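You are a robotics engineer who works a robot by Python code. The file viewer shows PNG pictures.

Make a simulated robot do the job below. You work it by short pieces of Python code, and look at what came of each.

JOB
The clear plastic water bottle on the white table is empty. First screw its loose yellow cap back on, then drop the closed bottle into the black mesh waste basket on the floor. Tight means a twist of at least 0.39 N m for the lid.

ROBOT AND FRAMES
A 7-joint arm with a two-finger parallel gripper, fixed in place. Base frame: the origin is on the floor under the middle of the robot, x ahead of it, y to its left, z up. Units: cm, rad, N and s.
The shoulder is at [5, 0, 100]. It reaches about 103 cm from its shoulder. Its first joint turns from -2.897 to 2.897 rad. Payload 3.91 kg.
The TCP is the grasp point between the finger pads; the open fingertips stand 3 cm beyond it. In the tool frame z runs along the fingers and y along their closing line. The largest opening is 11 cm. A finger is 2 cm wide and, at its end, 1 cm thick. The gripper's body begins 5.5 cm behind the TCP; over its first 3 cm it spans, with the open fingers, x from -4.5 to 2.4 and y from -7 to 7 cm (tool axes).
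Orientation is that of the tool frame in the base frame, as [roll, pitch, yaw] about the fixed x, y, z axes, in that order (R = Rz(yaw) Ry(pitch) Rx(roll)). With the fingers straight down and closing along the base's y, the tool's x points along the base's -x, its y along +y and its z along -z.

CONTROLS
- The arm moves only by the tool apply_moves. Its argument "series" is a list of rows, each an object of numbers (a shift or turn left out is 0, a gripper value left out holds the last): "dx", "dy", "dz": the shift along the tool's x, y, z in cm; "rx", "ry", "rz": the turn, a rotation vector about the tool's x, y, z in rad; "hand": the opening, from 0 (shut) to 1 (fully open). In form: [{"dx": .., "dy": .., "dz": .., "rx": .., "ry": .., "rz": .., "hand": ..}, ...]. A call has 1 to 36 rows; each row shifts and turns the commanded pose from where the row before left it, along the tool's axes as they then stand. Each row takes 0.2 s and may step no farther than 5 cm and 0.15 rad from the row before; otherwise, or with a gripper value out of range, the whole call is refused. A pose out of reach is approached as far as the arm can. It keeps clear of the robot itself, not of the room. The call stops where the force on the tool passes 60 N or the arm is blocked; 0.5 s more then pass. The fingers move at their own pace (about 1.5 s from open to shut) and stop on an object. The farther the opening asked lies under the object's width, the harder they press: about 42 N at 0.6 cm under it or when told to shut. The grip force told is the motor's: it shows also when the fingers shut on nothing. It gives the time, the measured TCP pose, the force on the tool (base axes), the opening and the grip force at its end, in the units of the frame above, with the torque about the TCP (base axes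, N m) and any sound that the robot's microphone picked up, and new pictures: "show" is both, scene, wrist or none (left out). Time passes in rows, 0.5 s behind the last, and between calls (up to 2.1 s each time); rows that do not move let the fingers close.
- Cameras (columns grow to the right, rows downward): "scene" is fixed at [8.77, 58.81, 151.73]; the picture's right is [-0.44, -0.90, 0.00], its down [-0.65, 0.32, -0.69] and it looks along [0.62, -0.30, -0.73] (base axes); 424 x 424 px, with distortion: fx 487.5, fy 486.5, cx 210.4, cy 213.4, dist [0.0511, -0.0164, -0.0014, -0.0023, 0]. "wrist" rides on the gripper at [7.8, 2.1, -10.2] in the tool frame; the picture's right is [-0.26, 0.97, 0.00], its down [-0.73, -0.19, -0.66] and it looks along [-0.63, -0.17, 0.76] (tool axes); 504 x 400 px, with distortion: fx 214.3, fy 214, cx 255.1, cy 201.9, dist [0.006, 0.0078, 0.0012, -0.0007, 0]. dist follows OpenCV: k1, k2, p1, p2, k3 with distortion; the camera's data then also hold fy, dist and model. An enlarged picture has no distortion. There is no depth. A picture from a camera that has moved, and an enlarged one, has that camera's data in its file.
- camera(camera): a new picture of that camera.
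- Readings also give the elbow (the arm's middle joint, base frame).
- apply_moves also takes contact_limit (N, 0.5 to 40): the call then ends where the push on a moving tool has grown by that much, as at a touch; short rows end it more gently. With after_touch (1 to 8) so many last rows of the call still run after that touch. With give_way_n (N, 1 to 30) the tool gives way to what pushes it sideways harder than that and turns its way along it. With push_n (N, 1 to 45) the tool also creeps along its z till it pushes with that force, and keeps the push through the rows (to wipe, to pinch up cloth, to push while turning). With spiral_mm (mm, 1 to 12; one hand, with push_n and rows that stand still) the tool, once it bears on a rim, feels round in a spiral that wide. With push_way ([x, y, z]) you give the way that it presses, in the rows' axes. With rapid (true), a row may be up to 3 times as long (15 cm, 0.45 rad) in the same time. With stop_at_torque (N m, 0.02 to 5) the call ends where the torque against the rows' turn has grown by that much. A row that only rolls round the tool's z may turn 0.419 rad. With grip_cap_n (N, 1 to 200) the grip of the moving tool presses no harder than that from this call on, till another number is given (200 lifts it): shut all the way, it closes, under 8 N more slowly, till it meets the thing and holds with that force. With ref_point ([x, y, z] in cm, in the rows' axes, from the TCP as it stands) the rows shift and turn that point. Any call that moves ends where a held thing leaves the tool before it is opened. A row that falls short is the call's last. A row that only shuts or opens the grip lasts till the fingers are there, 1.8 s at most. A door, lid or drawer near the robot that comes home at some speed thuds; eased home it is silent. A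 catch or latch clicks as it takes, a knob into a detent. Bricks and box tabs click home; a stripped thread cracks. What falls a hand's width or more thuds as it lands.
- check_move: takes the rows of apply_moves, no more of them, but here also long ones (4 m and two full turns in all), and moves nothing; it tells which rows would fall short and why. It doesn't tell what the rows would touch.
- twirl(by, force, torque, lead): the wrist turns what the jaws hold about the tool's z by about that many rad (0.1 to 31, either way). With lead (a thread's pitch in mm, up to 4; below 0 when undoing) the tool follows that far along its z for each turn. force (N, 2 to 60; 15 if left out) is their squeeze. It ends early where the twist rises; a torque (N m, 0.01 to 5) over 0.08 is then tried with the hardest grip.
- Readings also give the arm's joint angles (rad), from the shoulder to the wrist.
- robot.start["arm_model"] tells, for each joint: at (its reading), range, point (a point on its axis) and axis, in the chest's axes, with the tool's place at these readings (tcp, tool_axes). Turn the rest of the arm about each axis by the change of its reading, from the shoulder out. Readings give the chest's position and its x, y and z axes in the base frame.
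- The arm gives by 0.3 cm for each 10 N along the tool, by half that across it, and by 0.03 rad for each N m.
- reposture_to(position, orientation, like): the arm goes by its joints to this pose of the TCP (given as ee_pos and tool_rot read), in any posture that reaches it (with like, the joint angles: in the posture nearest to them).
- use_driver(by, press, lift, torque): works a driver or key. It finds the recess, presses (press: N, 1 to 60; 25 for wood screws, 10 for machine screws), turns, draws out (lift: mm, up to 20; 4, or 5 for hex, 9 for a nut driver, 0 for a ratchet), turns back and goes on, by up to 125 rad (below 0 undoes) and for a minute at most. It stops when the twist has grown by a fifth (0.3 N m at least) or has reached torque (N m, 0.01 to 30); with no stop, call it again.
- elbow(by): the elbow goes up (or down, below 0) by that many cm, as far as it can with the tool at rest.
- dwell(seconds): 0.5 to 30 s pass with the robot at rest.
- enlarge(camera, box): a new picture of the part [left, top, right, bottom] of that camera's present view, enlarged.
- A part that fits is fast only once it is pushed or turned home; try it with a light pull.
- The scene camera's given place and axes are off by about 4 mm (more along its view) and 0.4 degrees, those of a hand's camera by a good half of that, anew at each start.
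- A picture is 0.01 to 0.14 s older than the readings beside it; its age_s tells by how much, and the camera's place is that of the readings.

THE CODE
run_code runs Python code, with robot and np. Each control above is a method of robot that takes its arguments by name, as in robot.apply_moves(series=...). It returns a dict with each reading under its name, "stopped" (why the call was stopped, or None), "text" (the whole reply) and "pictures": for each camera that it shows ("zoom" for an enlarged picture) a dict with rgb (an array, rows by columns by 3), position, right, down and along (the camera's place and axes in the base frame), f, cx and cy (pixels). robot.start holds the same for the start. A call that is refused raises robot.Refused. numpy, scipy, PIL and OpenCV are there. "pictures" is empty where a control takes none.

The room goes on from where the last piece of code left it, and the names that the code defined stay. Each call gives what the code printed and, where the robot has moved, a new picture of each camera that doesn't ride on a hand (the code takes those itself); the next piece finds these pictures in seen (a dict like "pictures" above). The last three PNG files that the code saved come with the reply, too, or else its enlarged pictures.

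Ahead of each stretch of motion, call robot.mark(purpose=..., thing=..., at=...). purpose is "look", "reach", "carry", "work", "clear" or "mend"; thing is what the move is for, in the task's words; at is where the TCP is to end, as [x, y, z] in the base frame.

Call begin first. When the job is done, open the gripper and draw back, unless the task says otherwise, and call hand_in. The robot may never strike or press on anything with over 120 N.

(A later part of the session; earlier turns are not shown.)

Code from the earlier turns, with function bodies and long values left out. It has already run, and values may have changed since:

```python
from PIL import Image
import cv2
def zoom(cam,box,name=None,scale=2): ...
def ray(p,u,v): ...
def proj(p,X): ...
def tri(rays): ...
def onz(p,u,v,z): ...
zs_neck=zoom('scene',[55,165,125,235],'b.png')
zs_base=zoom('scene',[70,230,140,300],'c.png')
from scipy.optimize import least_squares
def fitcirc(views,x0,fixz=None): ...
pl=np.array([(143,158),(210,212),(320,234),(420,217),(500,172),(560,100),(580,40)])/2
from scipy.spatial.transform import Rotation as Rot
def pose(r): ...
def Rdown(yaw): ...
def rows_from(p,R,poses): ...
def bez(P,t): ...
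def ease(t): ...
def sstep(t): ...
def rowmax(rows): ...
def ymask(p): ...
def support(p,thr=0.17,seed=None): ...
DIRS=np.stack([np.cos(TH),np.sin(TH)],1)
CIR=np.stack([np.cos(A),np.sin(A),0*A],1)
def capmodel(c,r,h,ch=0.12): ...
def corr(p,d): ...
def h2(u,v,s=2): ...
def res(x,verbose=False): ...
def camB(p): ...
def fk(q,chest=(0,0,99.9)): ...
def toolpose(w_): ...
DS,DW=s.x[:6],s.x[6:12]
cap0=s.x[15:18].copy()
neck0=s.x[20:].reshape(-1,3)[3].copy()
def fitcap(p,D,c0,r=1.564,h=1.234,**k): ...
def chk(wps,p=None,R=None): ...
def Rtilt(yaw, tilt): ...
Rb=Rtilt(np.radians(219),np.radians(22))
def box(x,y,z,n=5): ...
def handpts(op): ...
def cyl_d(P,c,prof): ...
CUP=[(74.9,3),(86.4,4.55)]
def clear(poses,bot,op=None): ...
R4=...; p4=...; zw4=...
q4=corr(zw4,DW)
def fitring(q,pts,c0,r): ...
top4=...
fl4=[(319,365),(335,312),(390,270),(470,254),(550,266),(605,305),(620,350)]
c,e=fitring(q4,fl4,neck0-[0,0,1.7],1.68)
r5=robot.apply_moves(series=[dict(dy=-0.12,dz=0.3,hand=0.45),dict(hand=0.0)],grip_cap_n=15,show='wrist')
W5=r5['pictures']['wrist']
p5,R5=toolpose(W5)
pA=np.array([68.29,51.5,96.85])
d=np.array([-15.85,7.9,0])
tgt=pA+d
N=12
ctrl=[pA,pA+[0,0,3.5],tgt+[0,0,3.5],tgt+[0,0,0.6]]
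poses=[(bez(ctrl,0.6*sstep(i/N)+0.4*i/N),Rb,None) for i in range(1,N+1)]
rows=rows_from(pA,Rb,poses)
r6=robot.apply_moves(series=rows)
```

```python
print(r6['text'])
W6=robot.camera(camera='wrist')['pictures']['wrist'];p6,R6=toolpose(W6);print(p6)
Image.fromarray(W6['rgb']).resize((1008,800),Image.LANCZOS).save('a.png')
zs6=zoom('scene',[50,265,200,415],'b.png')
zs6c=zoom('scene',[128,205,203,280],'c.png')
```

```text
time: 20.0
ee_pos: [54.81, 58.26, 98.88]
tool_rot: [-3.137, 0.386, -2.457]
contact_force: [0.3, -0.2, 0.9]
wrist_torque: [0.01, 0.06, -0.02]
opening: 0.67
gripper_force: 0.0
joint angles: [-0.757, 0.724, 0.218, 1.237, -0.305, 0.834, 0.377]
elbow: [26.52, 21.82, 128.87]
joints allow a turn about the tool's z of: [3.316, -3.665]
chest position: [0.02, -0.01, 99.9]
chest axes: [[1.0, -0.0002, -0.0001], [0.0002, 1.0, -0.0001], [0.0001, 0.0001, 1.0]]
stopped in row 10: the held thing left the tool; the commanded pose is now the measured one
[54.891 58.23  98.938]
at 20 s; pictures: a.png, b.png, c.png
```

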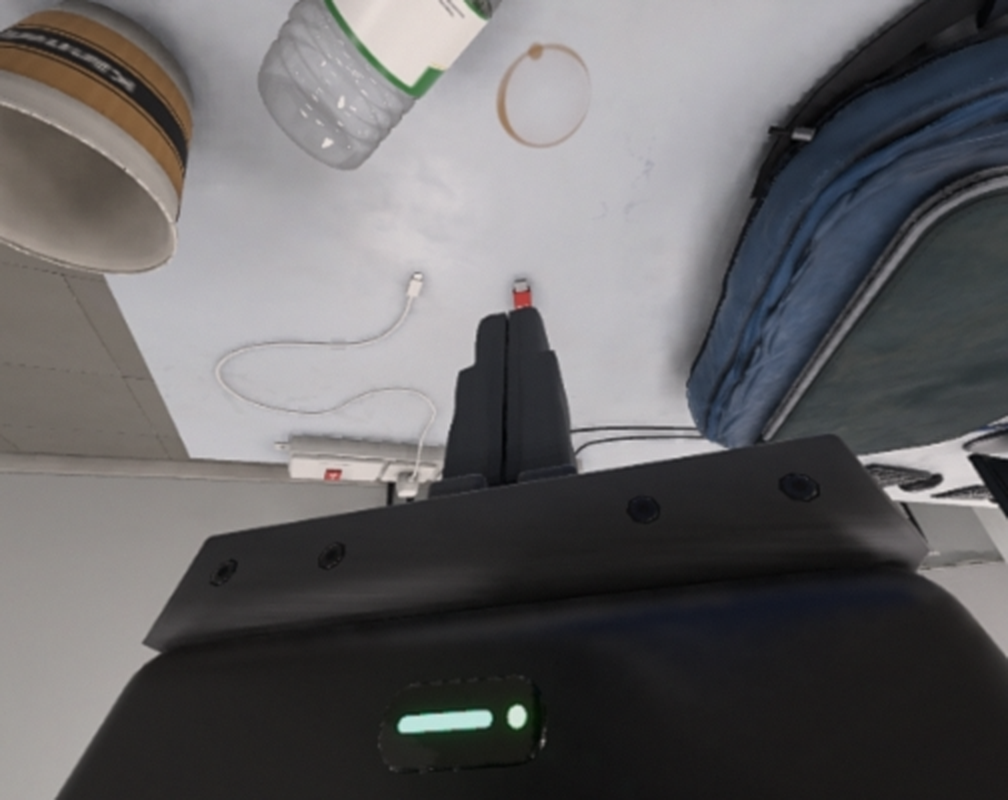

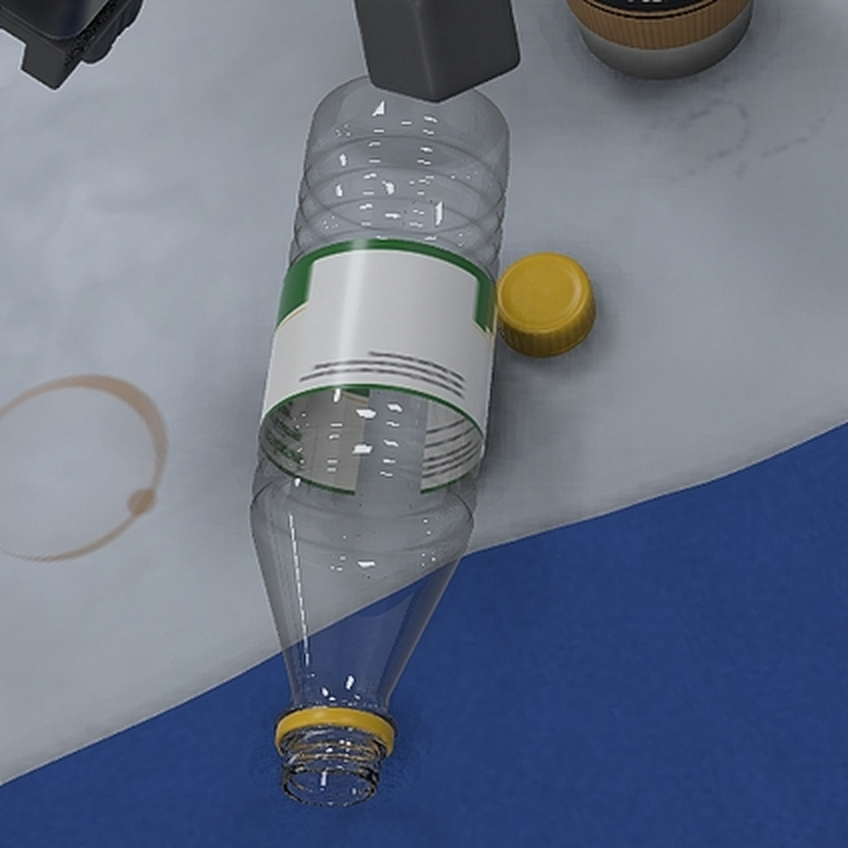

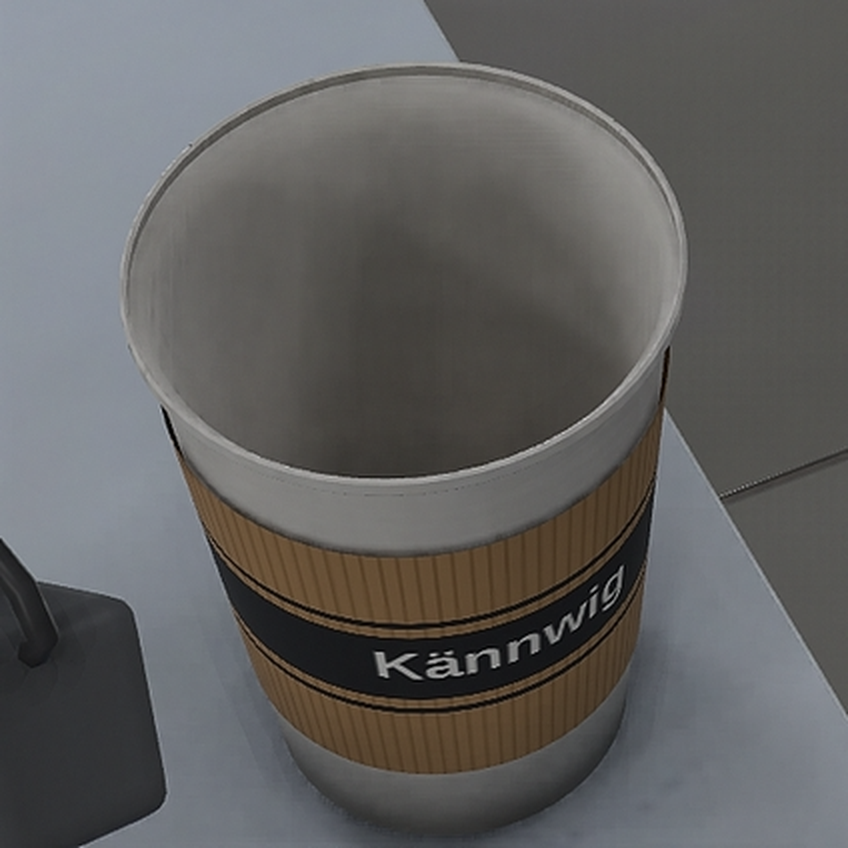

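```python
zs7=zoom('scene',[50,265,200,415])
print('diff to earlier',np.abs(zs7['rgb'].astype(int)-zs6['rgb']).mean())
q=corr(zs7,DS);za=74.9+3.25
ring=onz(q,*h2(335,733),za);mouth=onz(q,*h2(329,780),za);lab=onz(q,*h2(373,441),za)
print(ring,mouth,lab)
# profile from the first (standing) pictures
qb=corr(zs_base,DS);cb=np.array([68.85,51.8])
def ring_zr(q,pts,c):
    f=lambda x:[np.hypot(*(onz(q,*h2(u,v),x[0])[:2]-c))-x[1] for u,v in pts]
    return least_squares(f,[85,3]).x
print('label top',ring_zr(qb,pl*2,cb))
print('label bottom',ring_zr(qb,[(215,375),(280,422),(380,438),(470,418),(560,365),(615,290)],cb))
qn=corr(zs_neck,DS)
print('shoulder',ring_zr(qn,[(290,750),(340,678),(420,625),(520,603),(620,615),(690,660)],cb))
qw=corr(W6,DW)
print('wrist label bottom top pt',onz(qw,*h2(370,62),za+3.2))
c,e=fitcap(zoom('scene',[125,296,170,341]),DS,cap0);print('cap',c,e)
# overlay
a=(mouth-lab);a/=np.linalg.norm(a);print('axis',a,np.degrees(np.arctan2(a[1],a[0])),np.linalg.norm(mouth-lab))
base=mouth-21.15*a;print('base',base)
def overlay(p,D,base,a,name,prof=[(0,2.7),(1,3.25),(7.2,3.25),(12.3,3.25),(14.4,3.25),(19,1.32),(19.55,1.68),(21.15,1.32)],sc=2):
    q=corr(p,D);im=cv2.resize(p['rgb'],None,fx=sc,fy=sc,interpolation=cv2.INTER_CUBIC).copy()
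    u=np.cross(a,[0.3,0.2,0.9]);u/=np.linalg.norm(u);v=np.cross(a,u)
    for h,r in prof:
        P=base+a*h+r*(CIR[:,:1]*u+CIR[:,1:2]*v)
        for x,y in (proj(q,P)+.5)*sc-.5: cv2.circle(im,(int(round(x)),int(round(y))),1,(255,0,0),-1)
    Image.fromarray(im).save(name)
overlay(zs7,DS,base,a,'a.png');overlay(W6,DW,base,a,'b.png')
```

```text
diff to earlier 0.798879346149282
[44.045 59.154 78.15 ] [42.886 59.697 78.15 ] [51.903 55.448 78.15 ]
label top [85.95  3.31]
label bottom [81.208  3.33 ]
shoulder [87.904  3.1  ]
wrist label bottom top pt [56.314 53.258 81.35 ]
cap [54.542 49.272 76.662] 3.2702873461177506
axis [-0.905  0.426  0.   ] 154.76850934465406 9.96729466060339
base [62.018 50.681 78.15 ]
at 20 s; pictures: a.png, b.png
```

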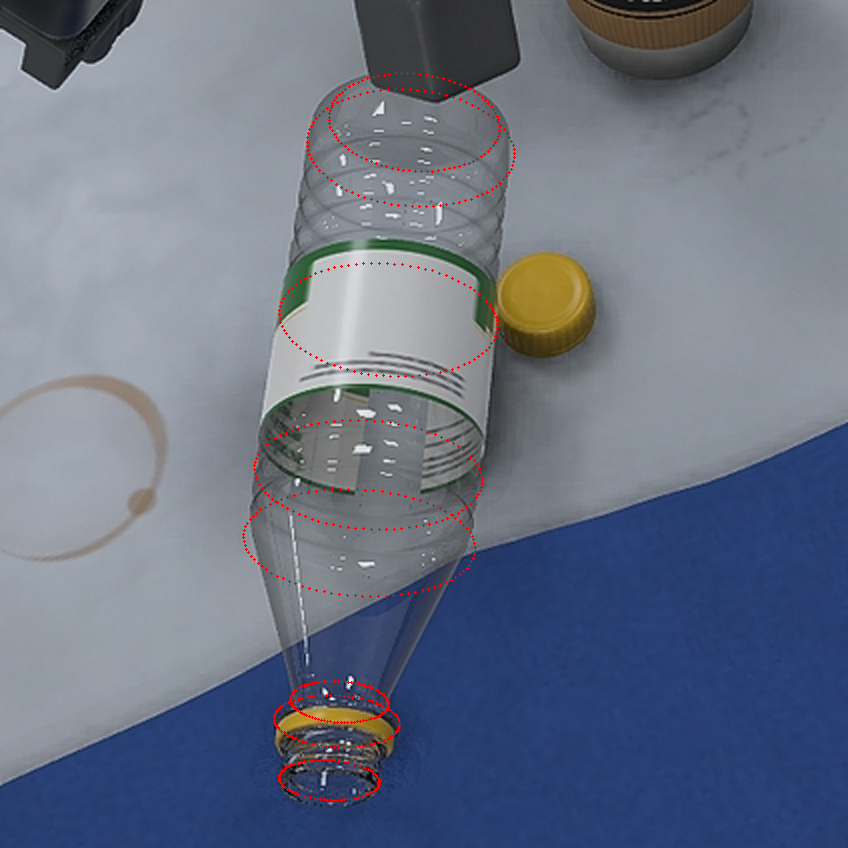

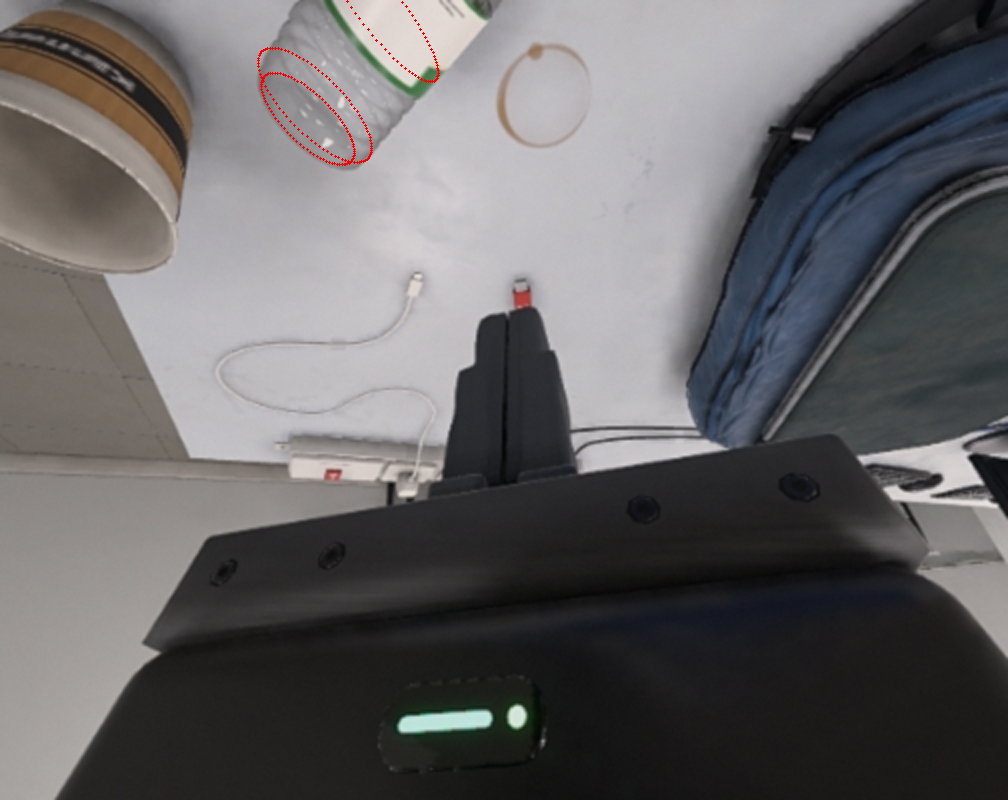

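```python
def slerp(Ra,Rb_,t): return Ra@Rot.from_rotvec(Rot.from_matrix(Ra.T@Rb_).as_rotvec()*t).as_matrix()
def trap(N,i0,i1,ramp=3):
    v=np.array([max(0,min(1,(i-i0+1)/(ramp+1),(i1-i)/(ramp+1))) if i0<=i<i1 else 0 for i in range(N)],float);return np.cumsum(v)/v.sum()
zc_=zoom('scene',[125,296,170,341]);q=corr(zc_,DS);sp=support(zc_)
o=least_squares(lambda c:(proj(q,capmodel([c[0],c[1],74.87],1.564,1.234))@DIRS.T).max(0)-sp,[56,49],loss='soft_l1');cap1=np.r_[o.x,74.87];print('cap',cap1)
hg=9.5;G=base+a*hg;G[2]=78.17
az=np.arctan2(a[1],a[0]);Rg=Rtilt(az+np.pi,-np.radians(30));zg_=Rg[:,2];tg=G-1.3*zg_
print('G',G,'tcp',tg,'axis in tool',Rg.T@a)
pA=np.array([54.85,58.25,98.9]);RA=Rtilt(2*np.pi-2.457,0.385)
N=23;pr=trap(N,0,18,2);ctrl=[pA,pA+[-3,-1,-2],tg-15*zg_,tg-7*zg_,tg]
posesA=[(bez(ctrl,0.7*sstep(i/N)+0.3*i/N),slerp(RA,Rg,pr[i-1]),min(0.8,0.1+0.7*i/10)) for i in range(1,N+1)]
rowsA=rows_from(pA,RA,posesA);print(rowmax(rowsA),robot.check_move(series=rowsA)['text'])
BP=np.array([(0,2.7),(1,3.3),(12.9,3.3),(18.9,1.35),(19.5,1.68),(21.15,1.32)])
def dist_bottle(P,b,ax):
    hh=np.linspace(0,21.15,60);rr=np.interp(hh,*BP.T);D=P-b;h=D@ax;rad=np.linalg.norm(D-h[:,None]*ax,axis=1)
    return np.sqrt(np.maximum(rad[:,None]-rr,0)**2+(h[:,None]-hh)**2).min()
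def rep(poses,b,ax):
    out=[]
    for q_,Q,h in poses:
        P=handpts(11*h)@Q.T+q_;out.append((dist_bottle(P,b,ax),cyl_d(P,(64.8,41.1),CUP),cyl_d(P,cap1,[(74.9,1.56),(76.1,1.56)]),P[:,2].min()-74.9))
    print(np.array(out).round(1).T)
np.set_printoptions(linewidth=200)
rep(posesA,base,a)
# righting
P2=np.array([53.1,59.4]);Rf=Rtilt(np.radians(270),np.radians(60));print('axis final',Rf@Rg.T@a)
Gf=np.r_[P2,74.9+hg+0.7]
N=22;pr=trap(N,2,19,3);ctrl=[G,G+[0,0,12],Gf+[0,-1,7],Gf+[0,0,4],Gf]
posesB=[];out=[]
for i in range(1,N+1):
    Q=slerp(Rg,Rf,pr[i-1]);c=bez(ctrl,0.5*sstep(i/N)+0.5*i/N);posesB.append((c-1.3*Q[:,2],Q,None))
    ax=Q@Rg.T@a;b=c-hg*ax;u=np.cross(ax,[.3,.2,.5]);u/=np.linalg.norm(u);v=np.cross(ax,u)
    B=np.vstack([b+ax*h+r*(CIR[::3,:1]*u+CIR[::3,1:2]*v) for h,r in BP]);P=handpts(6.6)@Q.T+posesB[-1][0]
    out.append((B[:,2].min()-74.9,cyl_d(B,(64.8,41.1),CUP),cyl_d(B,cap1,[(74.9,1.56),(76.1,1.56)]),cyl_d(P,(64.8,41.1),CUP),P[:,2].min()-74.9))
print(np.array(out).round(1).T)
rowsB=rows_from(tg,Rg,posesB);print(rowmax(rowsB))
print(robot.check_move(series=rows_from(pA,RA,posesA[1::2]+[posesA[-1]]+posesB))['text'])
```

```text
cap [55.628 49.002 74.87 ]
G [53.425 54.731 78.17 ] tcp [52.837 55.008 79.296] axis in tool [-0.866  0.    -0.5  ]
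(np.float64(1.3776413427395633), np.float64(0.1338822503997371)) every row is in reach
[[14.4 14.3 13.7 13.1 12.4 11.6 10.9 10.2  9.4  8.5  7.4  6.4  5.3  4.3  3.3  2.4  1.9  1.4  1.2  1.1  1.1  1.1  1.1]
 [15.8 15.5 15.2 15.  14.8 14.7 14.7 14.8 14.9 15.1 15.4 15.6 15.8 15.9 15.  14.1 13.2 12.6 12.2 11.3 10.5  9.9  9.5]
 [20.4 20.2 20.1 19.8 19.5 19.1 18.5 17.8 17.  16.1 15.1 13.9 12.6 11.3  9.9  8.4  7.1  5.8  4.6  3.6  2.7  2.1  1.6]
 [20.7 20.3 19.9 19.3 18.6 17.9 17.  16.1 14.9 13.7 12.6 11.4 10.3  9.1  8.1  7.1  6.   5.   4.   3.1  2.3  1.7  1.3]]
axis final [-0.  0.  1.]
[[ 1.2  2.5  3.7  4.8  5.5  5.9  6.3  6.5  6.5  6.2  5.9  5.5  5.   4.5  4.   3.5  3.1  2.6  2.1  1.6  1.1  0.7]
 [ 4.5  4.4  4.2  4.1  4.1  4.3  4.6  5.1  5.7  6.5  7.4  8.4  9.4 10.5 11.6 12.8 13.8 14.4 14.3 14.2 14.1 14. ]
 [ 3.1  3.7  4.3  4.9  5.2  5.4  5.5  5.7  5.7  5.6  5.6  5.7  5.7  5.6  5.5  5.6  5.9  6.1  6.1  6.   5.9  5.9]
 [10.2 10.9 10.9 11.1 11.4 12.  12.3 11.9 11.3 10.5  9.5  8.2  6.9  5.8  5.6  5.8  6.3  6.8  6.1  5.8  5.5  5.3]
 [ 2.5  3.8  5.2  6.5  7.7  8.8  9.7 10.6 11.1 11.5 11.6 11.7 11.6 11.5 11.3 10.9  9.4  8.3  7.4  6.9  6.4  6. ]]
(np.float64(1.4688150215151576), np.float64(0.13298182868174183))
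every row is in reach
at 20 s; pictures: scene, 054_zoom.png
```

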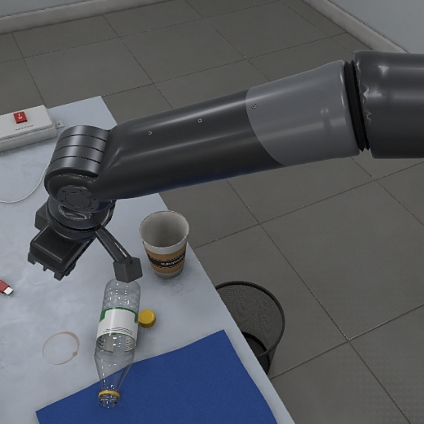

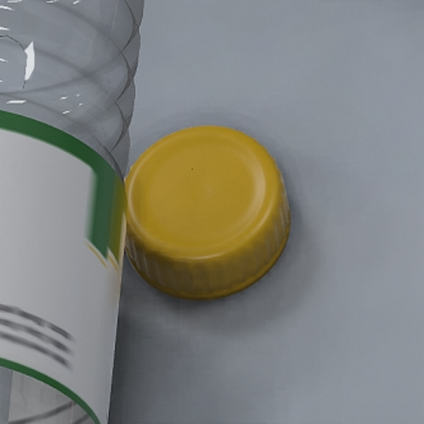

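```python
robot.mark(purpose='mend',thing='water bottle',at=tg.round(2).tolist())
r8=robot.apply_moves(series=rowsA,show='wrist');print(r8['text'])
W8=r8['pictures']['wrist'];p8,R8=toolpose(W8);print(p8,tg,Rot.from_matrix(Rg.T@R8).as_rotvec())
overlay(W8,DW,base,a,'a.png',prof=[(0,2.7),(1,3.3),(6.3,3.3),(11.05,3.3)])
zs8=zoom('scene',[50,265,200,415],'b.png')
```

```text
time: 25.4
ee_pos: [52.85, 54.97, 79.46]
tool_rot: [3.138, -0.526, -0.444]
contact_force: [-1.0, -0.6, 0.6]
wrist_torque: [-0.01, -0.01, -0.01]
opening: 8.84
gripper_force: 0.1
joint angles: [-0.824, 1.018, 0.3, 1.262, -0.942, 1.044, -1.154]
elbow: [29.73, 28.26, 118.93]
joints allow a turn about the tool's z of: [5.236, -1.92]
chest position: [0.02, -0.01, 99.9]
chest axes: [[1.0, -0.0002, -0.0001], [0.0002, 1.0, -0.0001], [0.0001, 0.0001, 1.0]]
[52.882 55.025 79.445] [52.837 55.008 79.296] [-0.005  0.001  0.002]
at 25 s; pictures: scene, a.png, b.png
```

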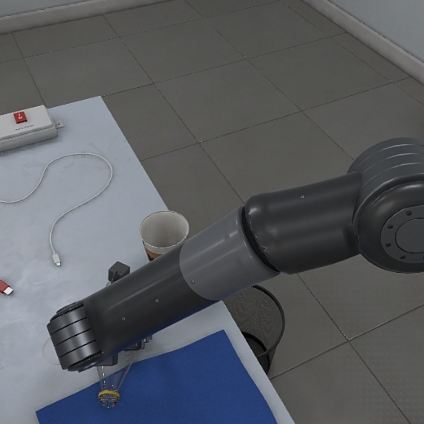

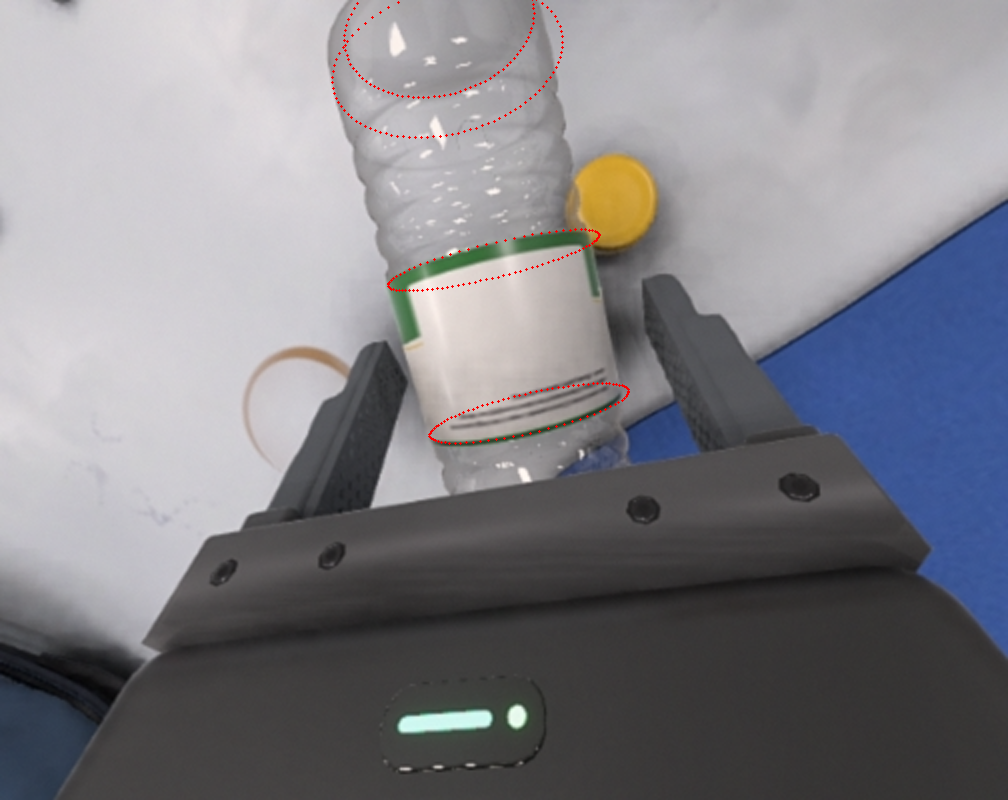

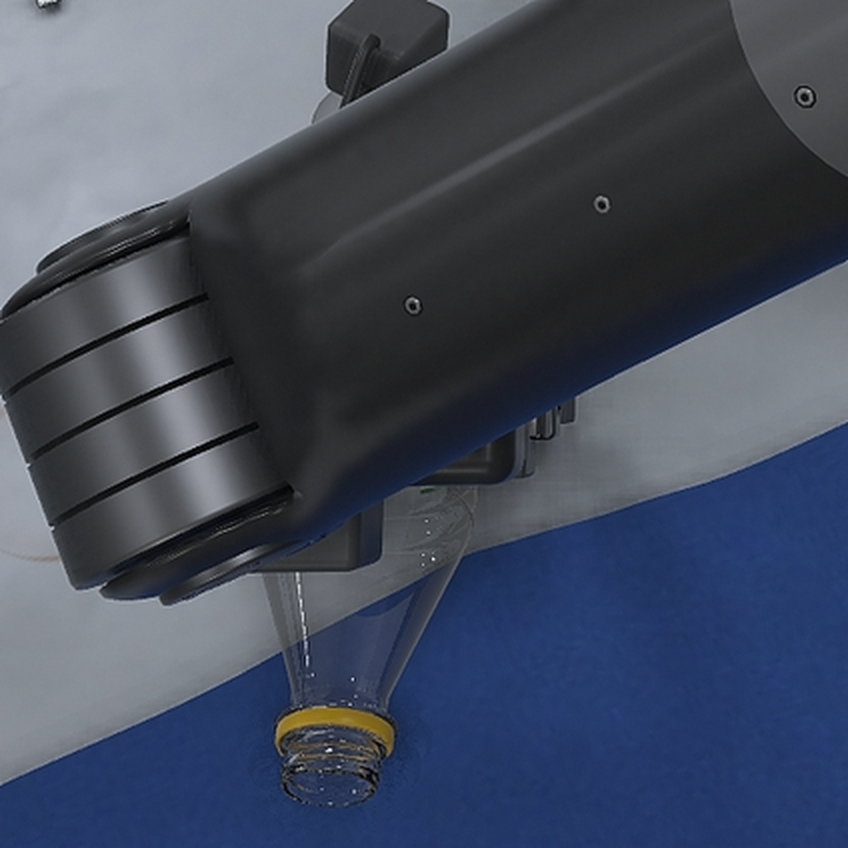

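```python
robot.mark(purpose='mend',thing='water bottle',at=tg.round(2).tolist())
r9=robot.apply_moves(series=[dict(hand=0.0)],grip_cap_n=22,show='wrist');print(r9['text'])
W9=r9['pictures']['wrist']
overlay(W9,DW,base,a,'a.png',prof=[(0,2.7),(1,3.3),(6.3,3.3),(11.05,3.3)])
zs9=zoom('scene',[50,265,200,415],'b.png')
```

```text
time: 27.3
ee_pos: [52.89, 55.02, 79.47]
tool_rot: [3.135, -0.526, -0.443]
contact_force: [-0.2, 0.9, 0.0]
mean force: [-0.05, -0.02, 0.48]
wrist_torque: [0.01, -0.01, 0.03]
opening: 5.91
gripper_force: 19.2
joint angles: [-0.824, 1.019, 0.3, 1.258, -0.941, 1.045, -1.155]
elbow: [29.73, 28.26, 118.93]
joints allow a turn about the tool's z of: [5.236, -1.92]
chest position: [0.02, -0.01, 99.9]
chest axes: [[1.0, -0.0002, -0.0001], [0.0002, 1.0, -0.0001], [0.0001, 0.0001, 1.0]]
at 27 s; pictures: scene, a.png, b.png
```

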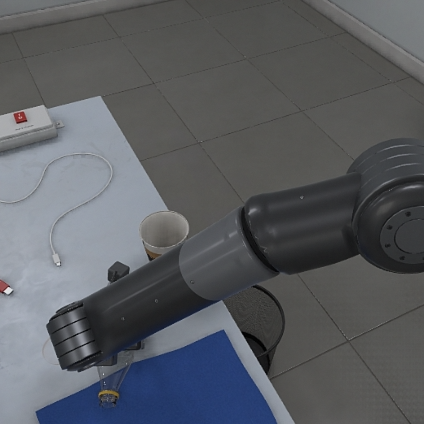

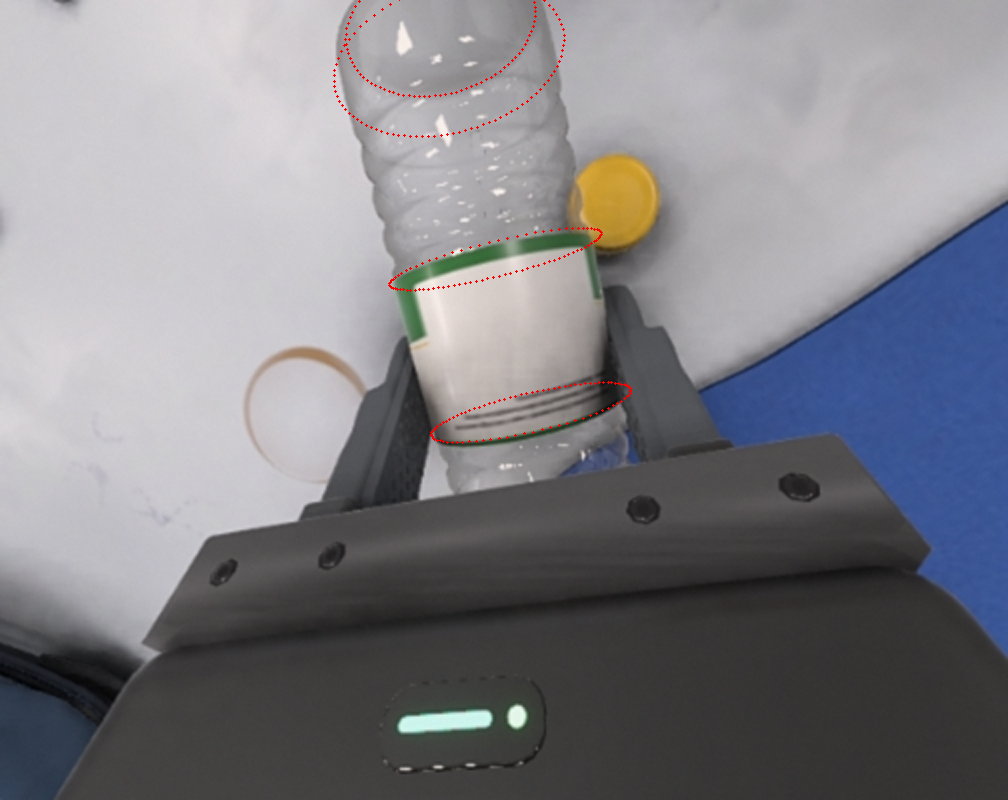

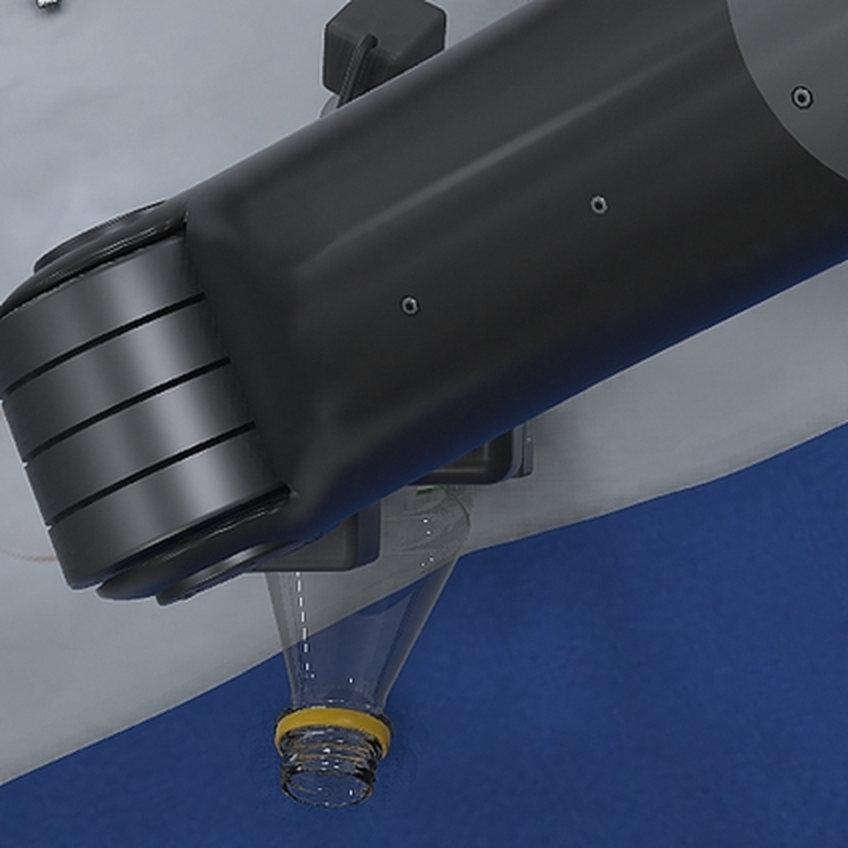

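```python
robot.mark(purpose='mend',thing='water bottle',at=(posesB[-1][0]-[0,0,0.7]).round(2).tolist())
r10=robot.apply_moves(series=rowsB,show='wrist');print(r10['text'])
W10=r10['pictures']['wrist'];p10,R10=toolpose(W10);print(p10,posesB[-1][0],Rot.from_matrix(Rf.T@R10).as_rotvec())
b_t=R8.T@(base-p8);a_t=R8.T@a
b10=p10+R10@b_t;a10=R10@a_t;print(b10,a10)
prof=[(0,2.7),(1,3.25),(6.3,3.3),(11.05,3.3),(19.55,1.68),(21.15,1.32)]
overlay(W10,DW,b10,a10,'a.png',prof=prof)
zs10=zoom('scene',[0,240,150,390]);overlay(zs10,DS,b10,a10,'b.png',prof=prof)
```

```text
time: 32.0
ee_pos: [53.09, 58.24, 85.72]
tool_rot: [3.137, 1.046, -1.573]
contact_force: [-0.7, 0.7, 0.7]
wrist_torque: [0.05, 0.01, -0.01]
opening: 5.91
gripper_force: 19.3
joint angles: [-0.031, 1.216, 1.08, 1.599, -0.119, 0.122, -1.126]
elbow: [44.81, 4.75, 113.08]
joints allow a turn about the tool's z of: [5.236, -2.793]
chest position: [0.02, -0.01, 99.9]
chest axes: [[1.0, -0.0002, -0.0001], [0.0002, 1.0, -0.0001], [0.0001, 0.0001, 1.0]]
[53.131 58.311 85.79 ] [53.1   58.274 85.75 ] [0.003 0.001 0.003]
[53.143 59.603 75.674] [-0.004  0.     1.   ]
at 32 s; pictures: scene, a.png, b.png
```

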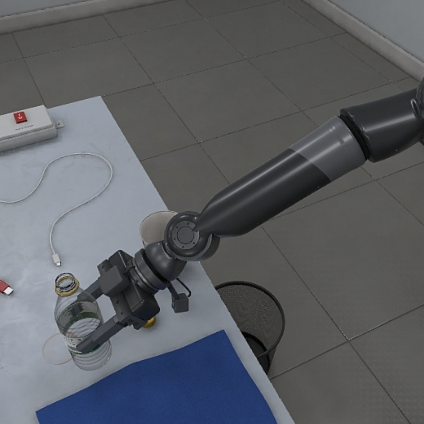

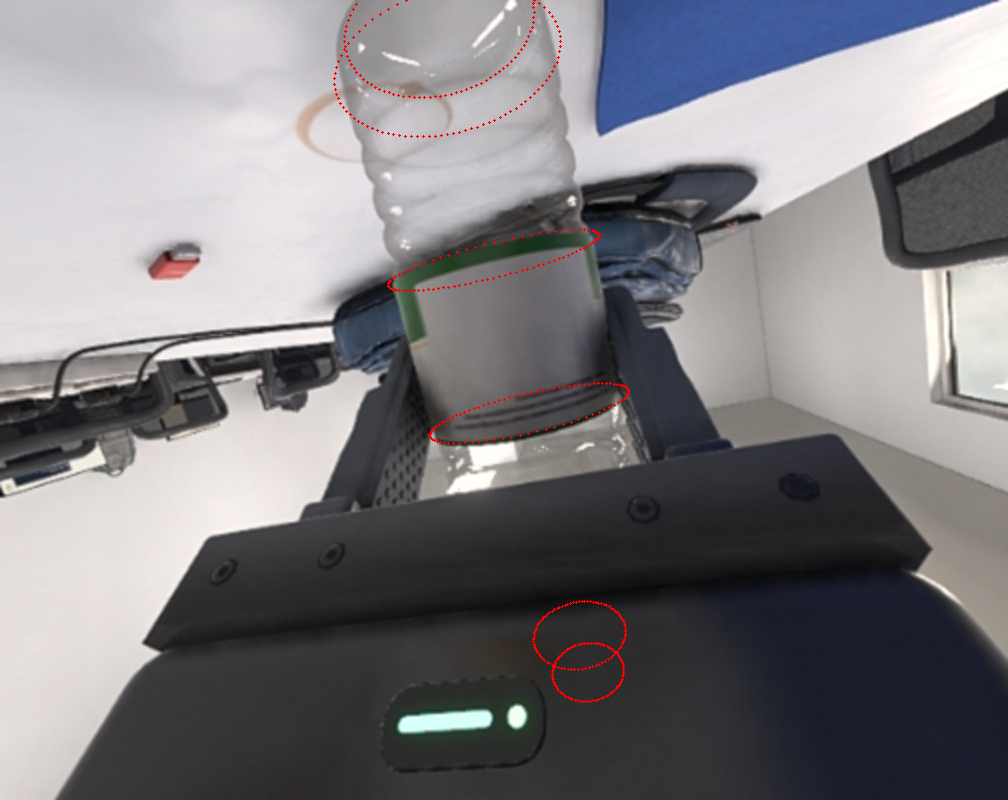

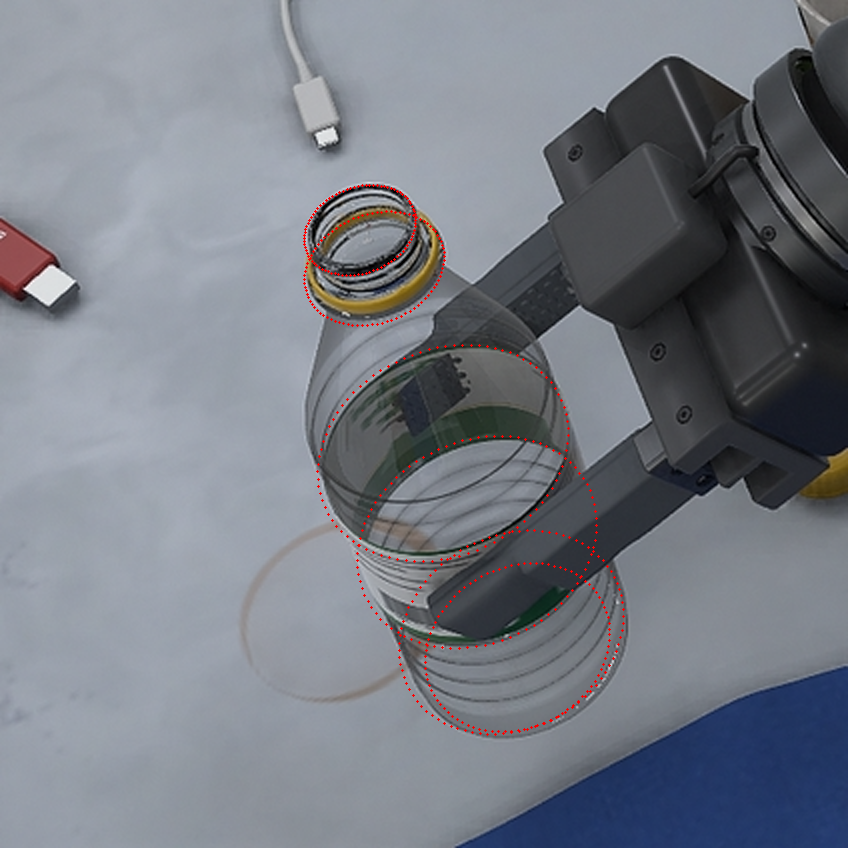

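```python
dn=Rf.T@np.array([0,0,-1.])
rows=[dict(dx=dn[0]*s_,dy=dn[1]*s_,dz=dn[2]*s_) for s_ in [0.25,0.2,0.15,0.1,0.08,0.08,0.08,0.08,0.08]]
r11=robot.apply_moves(series=rows,contact_limit=2.5,show='wrist');print(r11['text'])
W11=r11['pictures']['wrist'];p11,R11=toolpose(W11);print(p11)
b11=p11+R11@b_t;print(b11)
zs11=zoom('scene',[0,240,150,390]);overlay(zs11,DS,b11,R11@a_t,'b.png',prof=prof)
```

```text
time: 33.9
ee_pos: [53.22, 58.35, 85.14]
tool_rot: [3.137, 1.046, -1.573]
contact_force: [-0.7, -0.2, 1.4]
wrist_torque: [0.01, 0.0, -0.04]
opening: 5.91
gripper_force: 19.5
joint angles: [-0.035, 1.232, 1.079, 1.592, -0.124, 0.119, -1.131]
elbow: [45.24, 5.29, 112.38]
joints allow a turn about the tool's z of: [5.236, -2.793]
chest position: [0.02, -0.01, 99.9]
chest axes: [[1.0, -0.0002, -0.0001], [0.0002, 1.0, 0.0], [0.0001, 0.0, 1.0]]
stopped in row 7: the force on the tool changed by as much as was asked; the commanded pose now lies on the row's line, as far along as the tool got
[53.197 58.275 85.1  ]
[53.227 59.564 74.984]
at 34 s; pictures: scene, b.png
```

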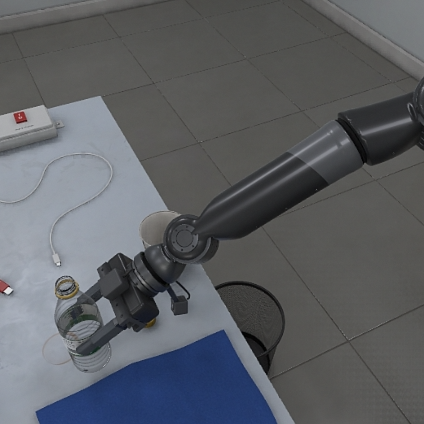

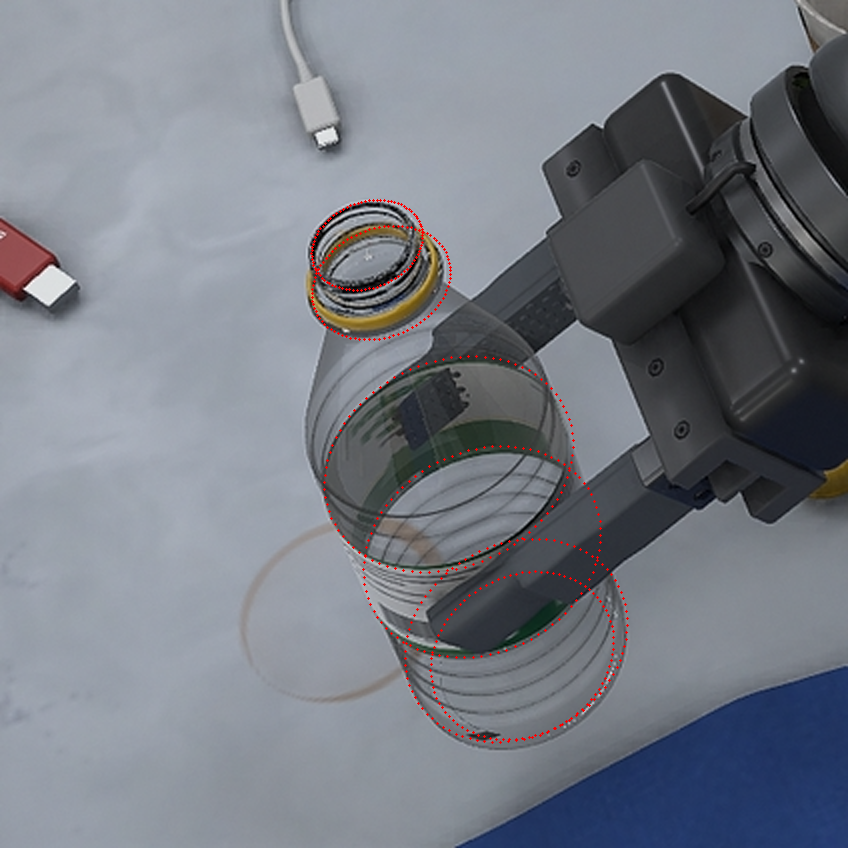

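```python
bot=np.array([53.2,59.6,74.9]);up=np.array([0,0,1.])
pA=np.array([53.18,58.3,85.1]);RA=Rf;yawc=np.radians(272);Rc=Rdown(yawc)
tc=np.array([cap1[0],cap1[1],80.6])
N=19;pr=trap(N,4,16,2);zf_=Rf[:,2]
ctrl=[pA,pA-7*zf_,pA-13*zf_,tc+[0,-0.5,8],tc+[0,0,3],tc]
posesC=[(bez(ctrl,0.4*sstep(i/N)+0.6*i/N),slerp(RA,Rc,pr[i-1]),0.8-0.35*np.clip((i-7)/8,0,1)) for i in range(1,N+1)]
def rep2(poses,op=None):
    out=[]
    for q_,Q,h in poses:
        P=handpts(op or 11*h)@Q.T+q_;out.append((dist_bottle(P,bot,up),cyl_d(P,(64.8,41.1),CUP),cyl_d(P,cap1,[(74.9,1.56),(76.1,1.56)]),P[:,2].min()-74.9))
    print(np.array(out).round(1).T)
rep2(posesC);rep2([(tc-[0,0,2.5],Rc,0.45)])
rowsC=rows_from(pA,RA,posesC);print(rowmax(rowsC))
for wy in (380,400,420,440):
    ext=[(tc-[0,0,2.5],Rc,None),(tc+[0,0,20],Rdown(np.radians(320)),None),(np.r_[bot[:2],102.7],Rdown(np.radians(wy)),None),(np.r_[bot[:2],98],Rdown(np.radians(wy)),None)]
    print(wy,robot.check_move(series=rows_from(pA,RA,posesC+ext))['text'])
```

```text
[[ 1.1  1.1  1.4  1.9  2.6  3.4  4.1  4.6  5.1  5.4  5.7  5.9  5.4  4.3  3.5  3.   2.9  2.9  2.9]
 [ 4.6  4.5  4.4  4.3  4.4  4.5  4.9  5.   4.6  4.2  3.9  3.6  3.6  3.8  3.2  2.8  2.4  2.2  2.2]
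 [ 5.9  7.   8.3  9.6 10.6 10.5 10.3 10.   9.6  9.   8.2  7.4  6.4  5.5  4.5  3.7  2.9  2.2  1.8]
 [ 6.   6.6  7.3  8.   9.  10.3 11.2 11.1 10.7 10.1  9.3  8.5  7.5  6.6  5.6  4.7  3.9  3.2  2.7]]
[[2.9]
 [2.2]
 [0.9]
 [0.2]]
(np.float64(1.4280426334405432), np.float64(0.1047725030178563))
380 every row is in reach
400 every row is in reach
420 every row is in reach
440 would fall short: row 22, 23 (row 22: joint 7 at its end (1 is at the shoulder); short by 1.3 cm and 0.244 rad; another posture of the arm reaches the last pose)
at 34 s; pictures: scene
```

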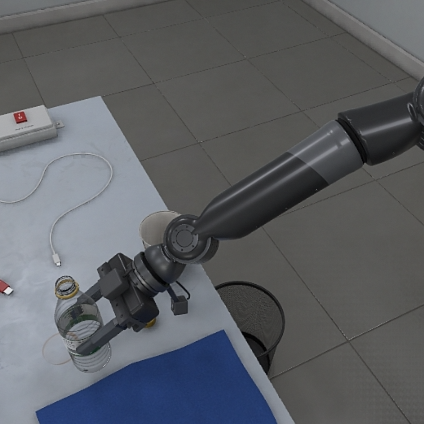

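```python
robot.mark(purpose='clear',thing='water bottle',at=posesC[3][0].round(2).tolist())
ro=robot.apply_moves(series=[dict(hand=0.8)]);print(ro['opening'],ro['contact_force'])
if ro['opening']>8.3:
    robot.mark(purpose='reach',thing='yellow cap',at=[55.6,49.0,78.1])
    r12=robot.apply_moves(series=rowsC,show='wrist');print(r12['text'])
    W12=r12['pictures']['wrist'];p12,R12=toolpose(W12);print(p12,Rot.from_matrix(Rc.T@R12).as_rotvec())
    zw12=zoom('wrist',[200,105,312,194],'a.png')
    c,e=fitcap(zw12,DW,cap1);print(c,e,R12.T@(c-p12))
    zs12=zoom('scene',[20,260,170,410],'b.png')
```

```text
8.82 [-0.9, 0.2, -0.4]
time: 39.0
ee_pos: [55.51, 48.85, 80.63]
tool_rot: [3.141, -0.004, -1.541]
contact_force: [0.0, 0.0, -0.4]
wrist_torque: [-0.03, 0.0, 0.0]
opening: 4.93
gripper_force: 0.1
joint angles: [-0.557, 0.96, 0.368, 1.288, -0.37, 0.963, -0.607]
elbow: [34.88, 20.73, 121.18]
joints allow a turn about the tool's z of: [4.363, -2.793]
chest position: [0.02, -0.01, 99.9]
chest axes: [[1.0, -0.0002, -0.0001], [0.0002, 1.0, -0.0001], [0.0001, 0.0001, 1.0]]
[55.508 48.873 80.638] [0.002 0.005 0.005]
[55.633 49.012 74.842] 0.6342200067646904 [-0.163 -0.115  5.795]
at 39 s; pictures: scene, a.png, b.png
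```

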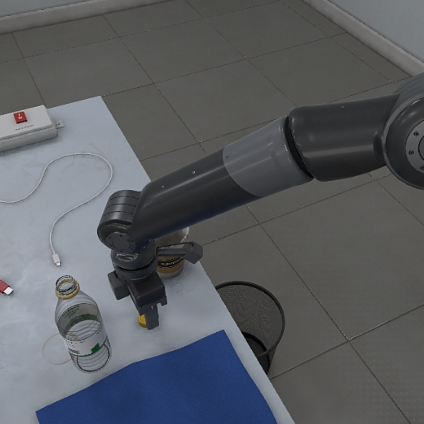

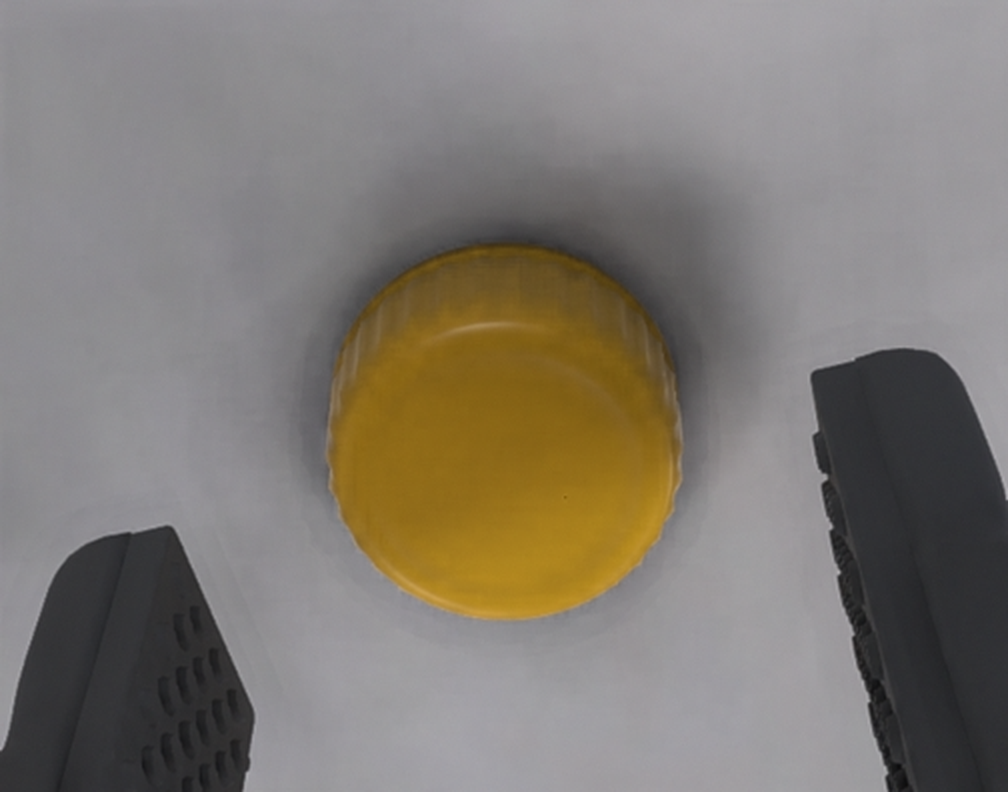

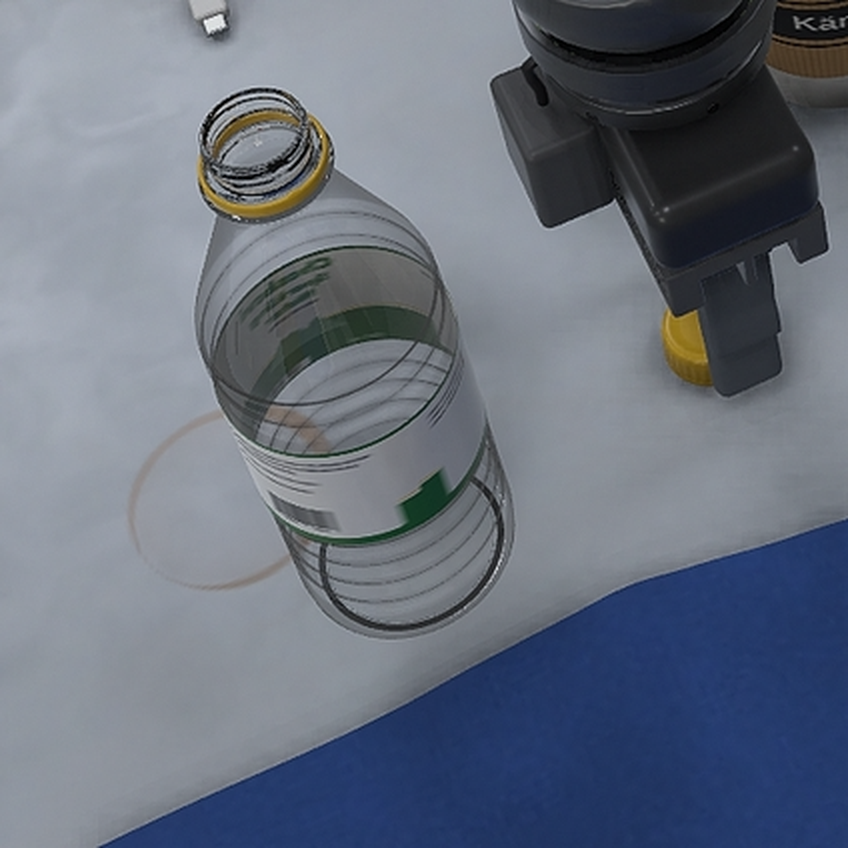

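```python
zsn=zoom('scene',[32,252,102,322],'b.png')
zsb=zoom('scene',[55,312,125,382],'c.png')
d=np.array([-0.15,-0.11,2.57]);rv=-Rot.from_matrix(Rc.T@R12).as_rotvec()*[1,1,0]*0.6
fr=[0.25,0.3,0.22,0.14,0.09]
rows=[dict(dx=d[0]*f,dy=d[1]*f,dz=d[2]*f,rx=rv[0]*f,ry=rv[1]*f,hand=0.45-0.02*(i+1)) for i,f in enumerate(fr)]
robot.mark(purpose='reach',thing='yellow cap',at=[55.63,49.0,78.07])
r13=robot.apply_moves(series=rows,contact_limit=4,show='wrist');print(r13['ee_pos'],r13['stopped'],r13['contact_force'],r13['opening'])
p13,R13=toolpose(r13['pictures']['wrist'])
zw13=zoom('wrist',[200,120,312,209])
c,e=fitcap(zw13,DW,cap1);ct=R13.T@(c-p13);print(c,e,ct,Rot.from_matrix(Rc.T@R13).as_rotvec())
if abs(ct[0])<0.12 and 3.05<ct[2]<3.35:
    r14=robot.apply_moves(series=[dict(hand=0.0)],grip_cap_n=200,show='wrist');print(r14['text'])
    p14,R14=toolpose(r14['pictures']['wrist'])
    zw14=zoom('wrist',[200,120,312,209],'a.png')
    c,e=fitcap(zw14,DW,cap1);ct=R14.T@(c-p14);print(c,e,ct)
```

```text
[55.57, 49.05, 77.9] None [1.1, -0.3, 0.2] 3.85
[55.769 49.127 74.835] 0.8173843633167703 [ 0.085 -0.025  3.172] [0.004 0.    0.004]
time: 41.4
ee_pos: [55.57, 49.06, 77.9]
tool_rot: [-3.139, 0.002, -1.541]
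contact_force: [-0.4, 0.4, 1.4]
mean force: [-0.08, 0.18, 0.54]
wrist_torque: [0.03, 0.01, -0.01]
opening: 3.04
gripper_force: 41.8
joint angles: [-0.564, 0.998, 0.358, 1.283, -0.379, 0.925, -0.602]
elbow: [35.86, 21.0, 119.83]
joints allow a turn about the tool's z of: [4.363, -2.793]
chest position: [0.02, -0.01, 99.9]
chest axes: [[1.0, -0.0002, -0.0001], [0.0002, 1.0, -0.0001], [0.0001, 0.0001, 1.0]]
[55.783 49.041 74.995] 2.2729217793097534 [ 0.181 -0.037  3.013]
at 41 s; pictures: scene, b.png, c.png, a.png
```

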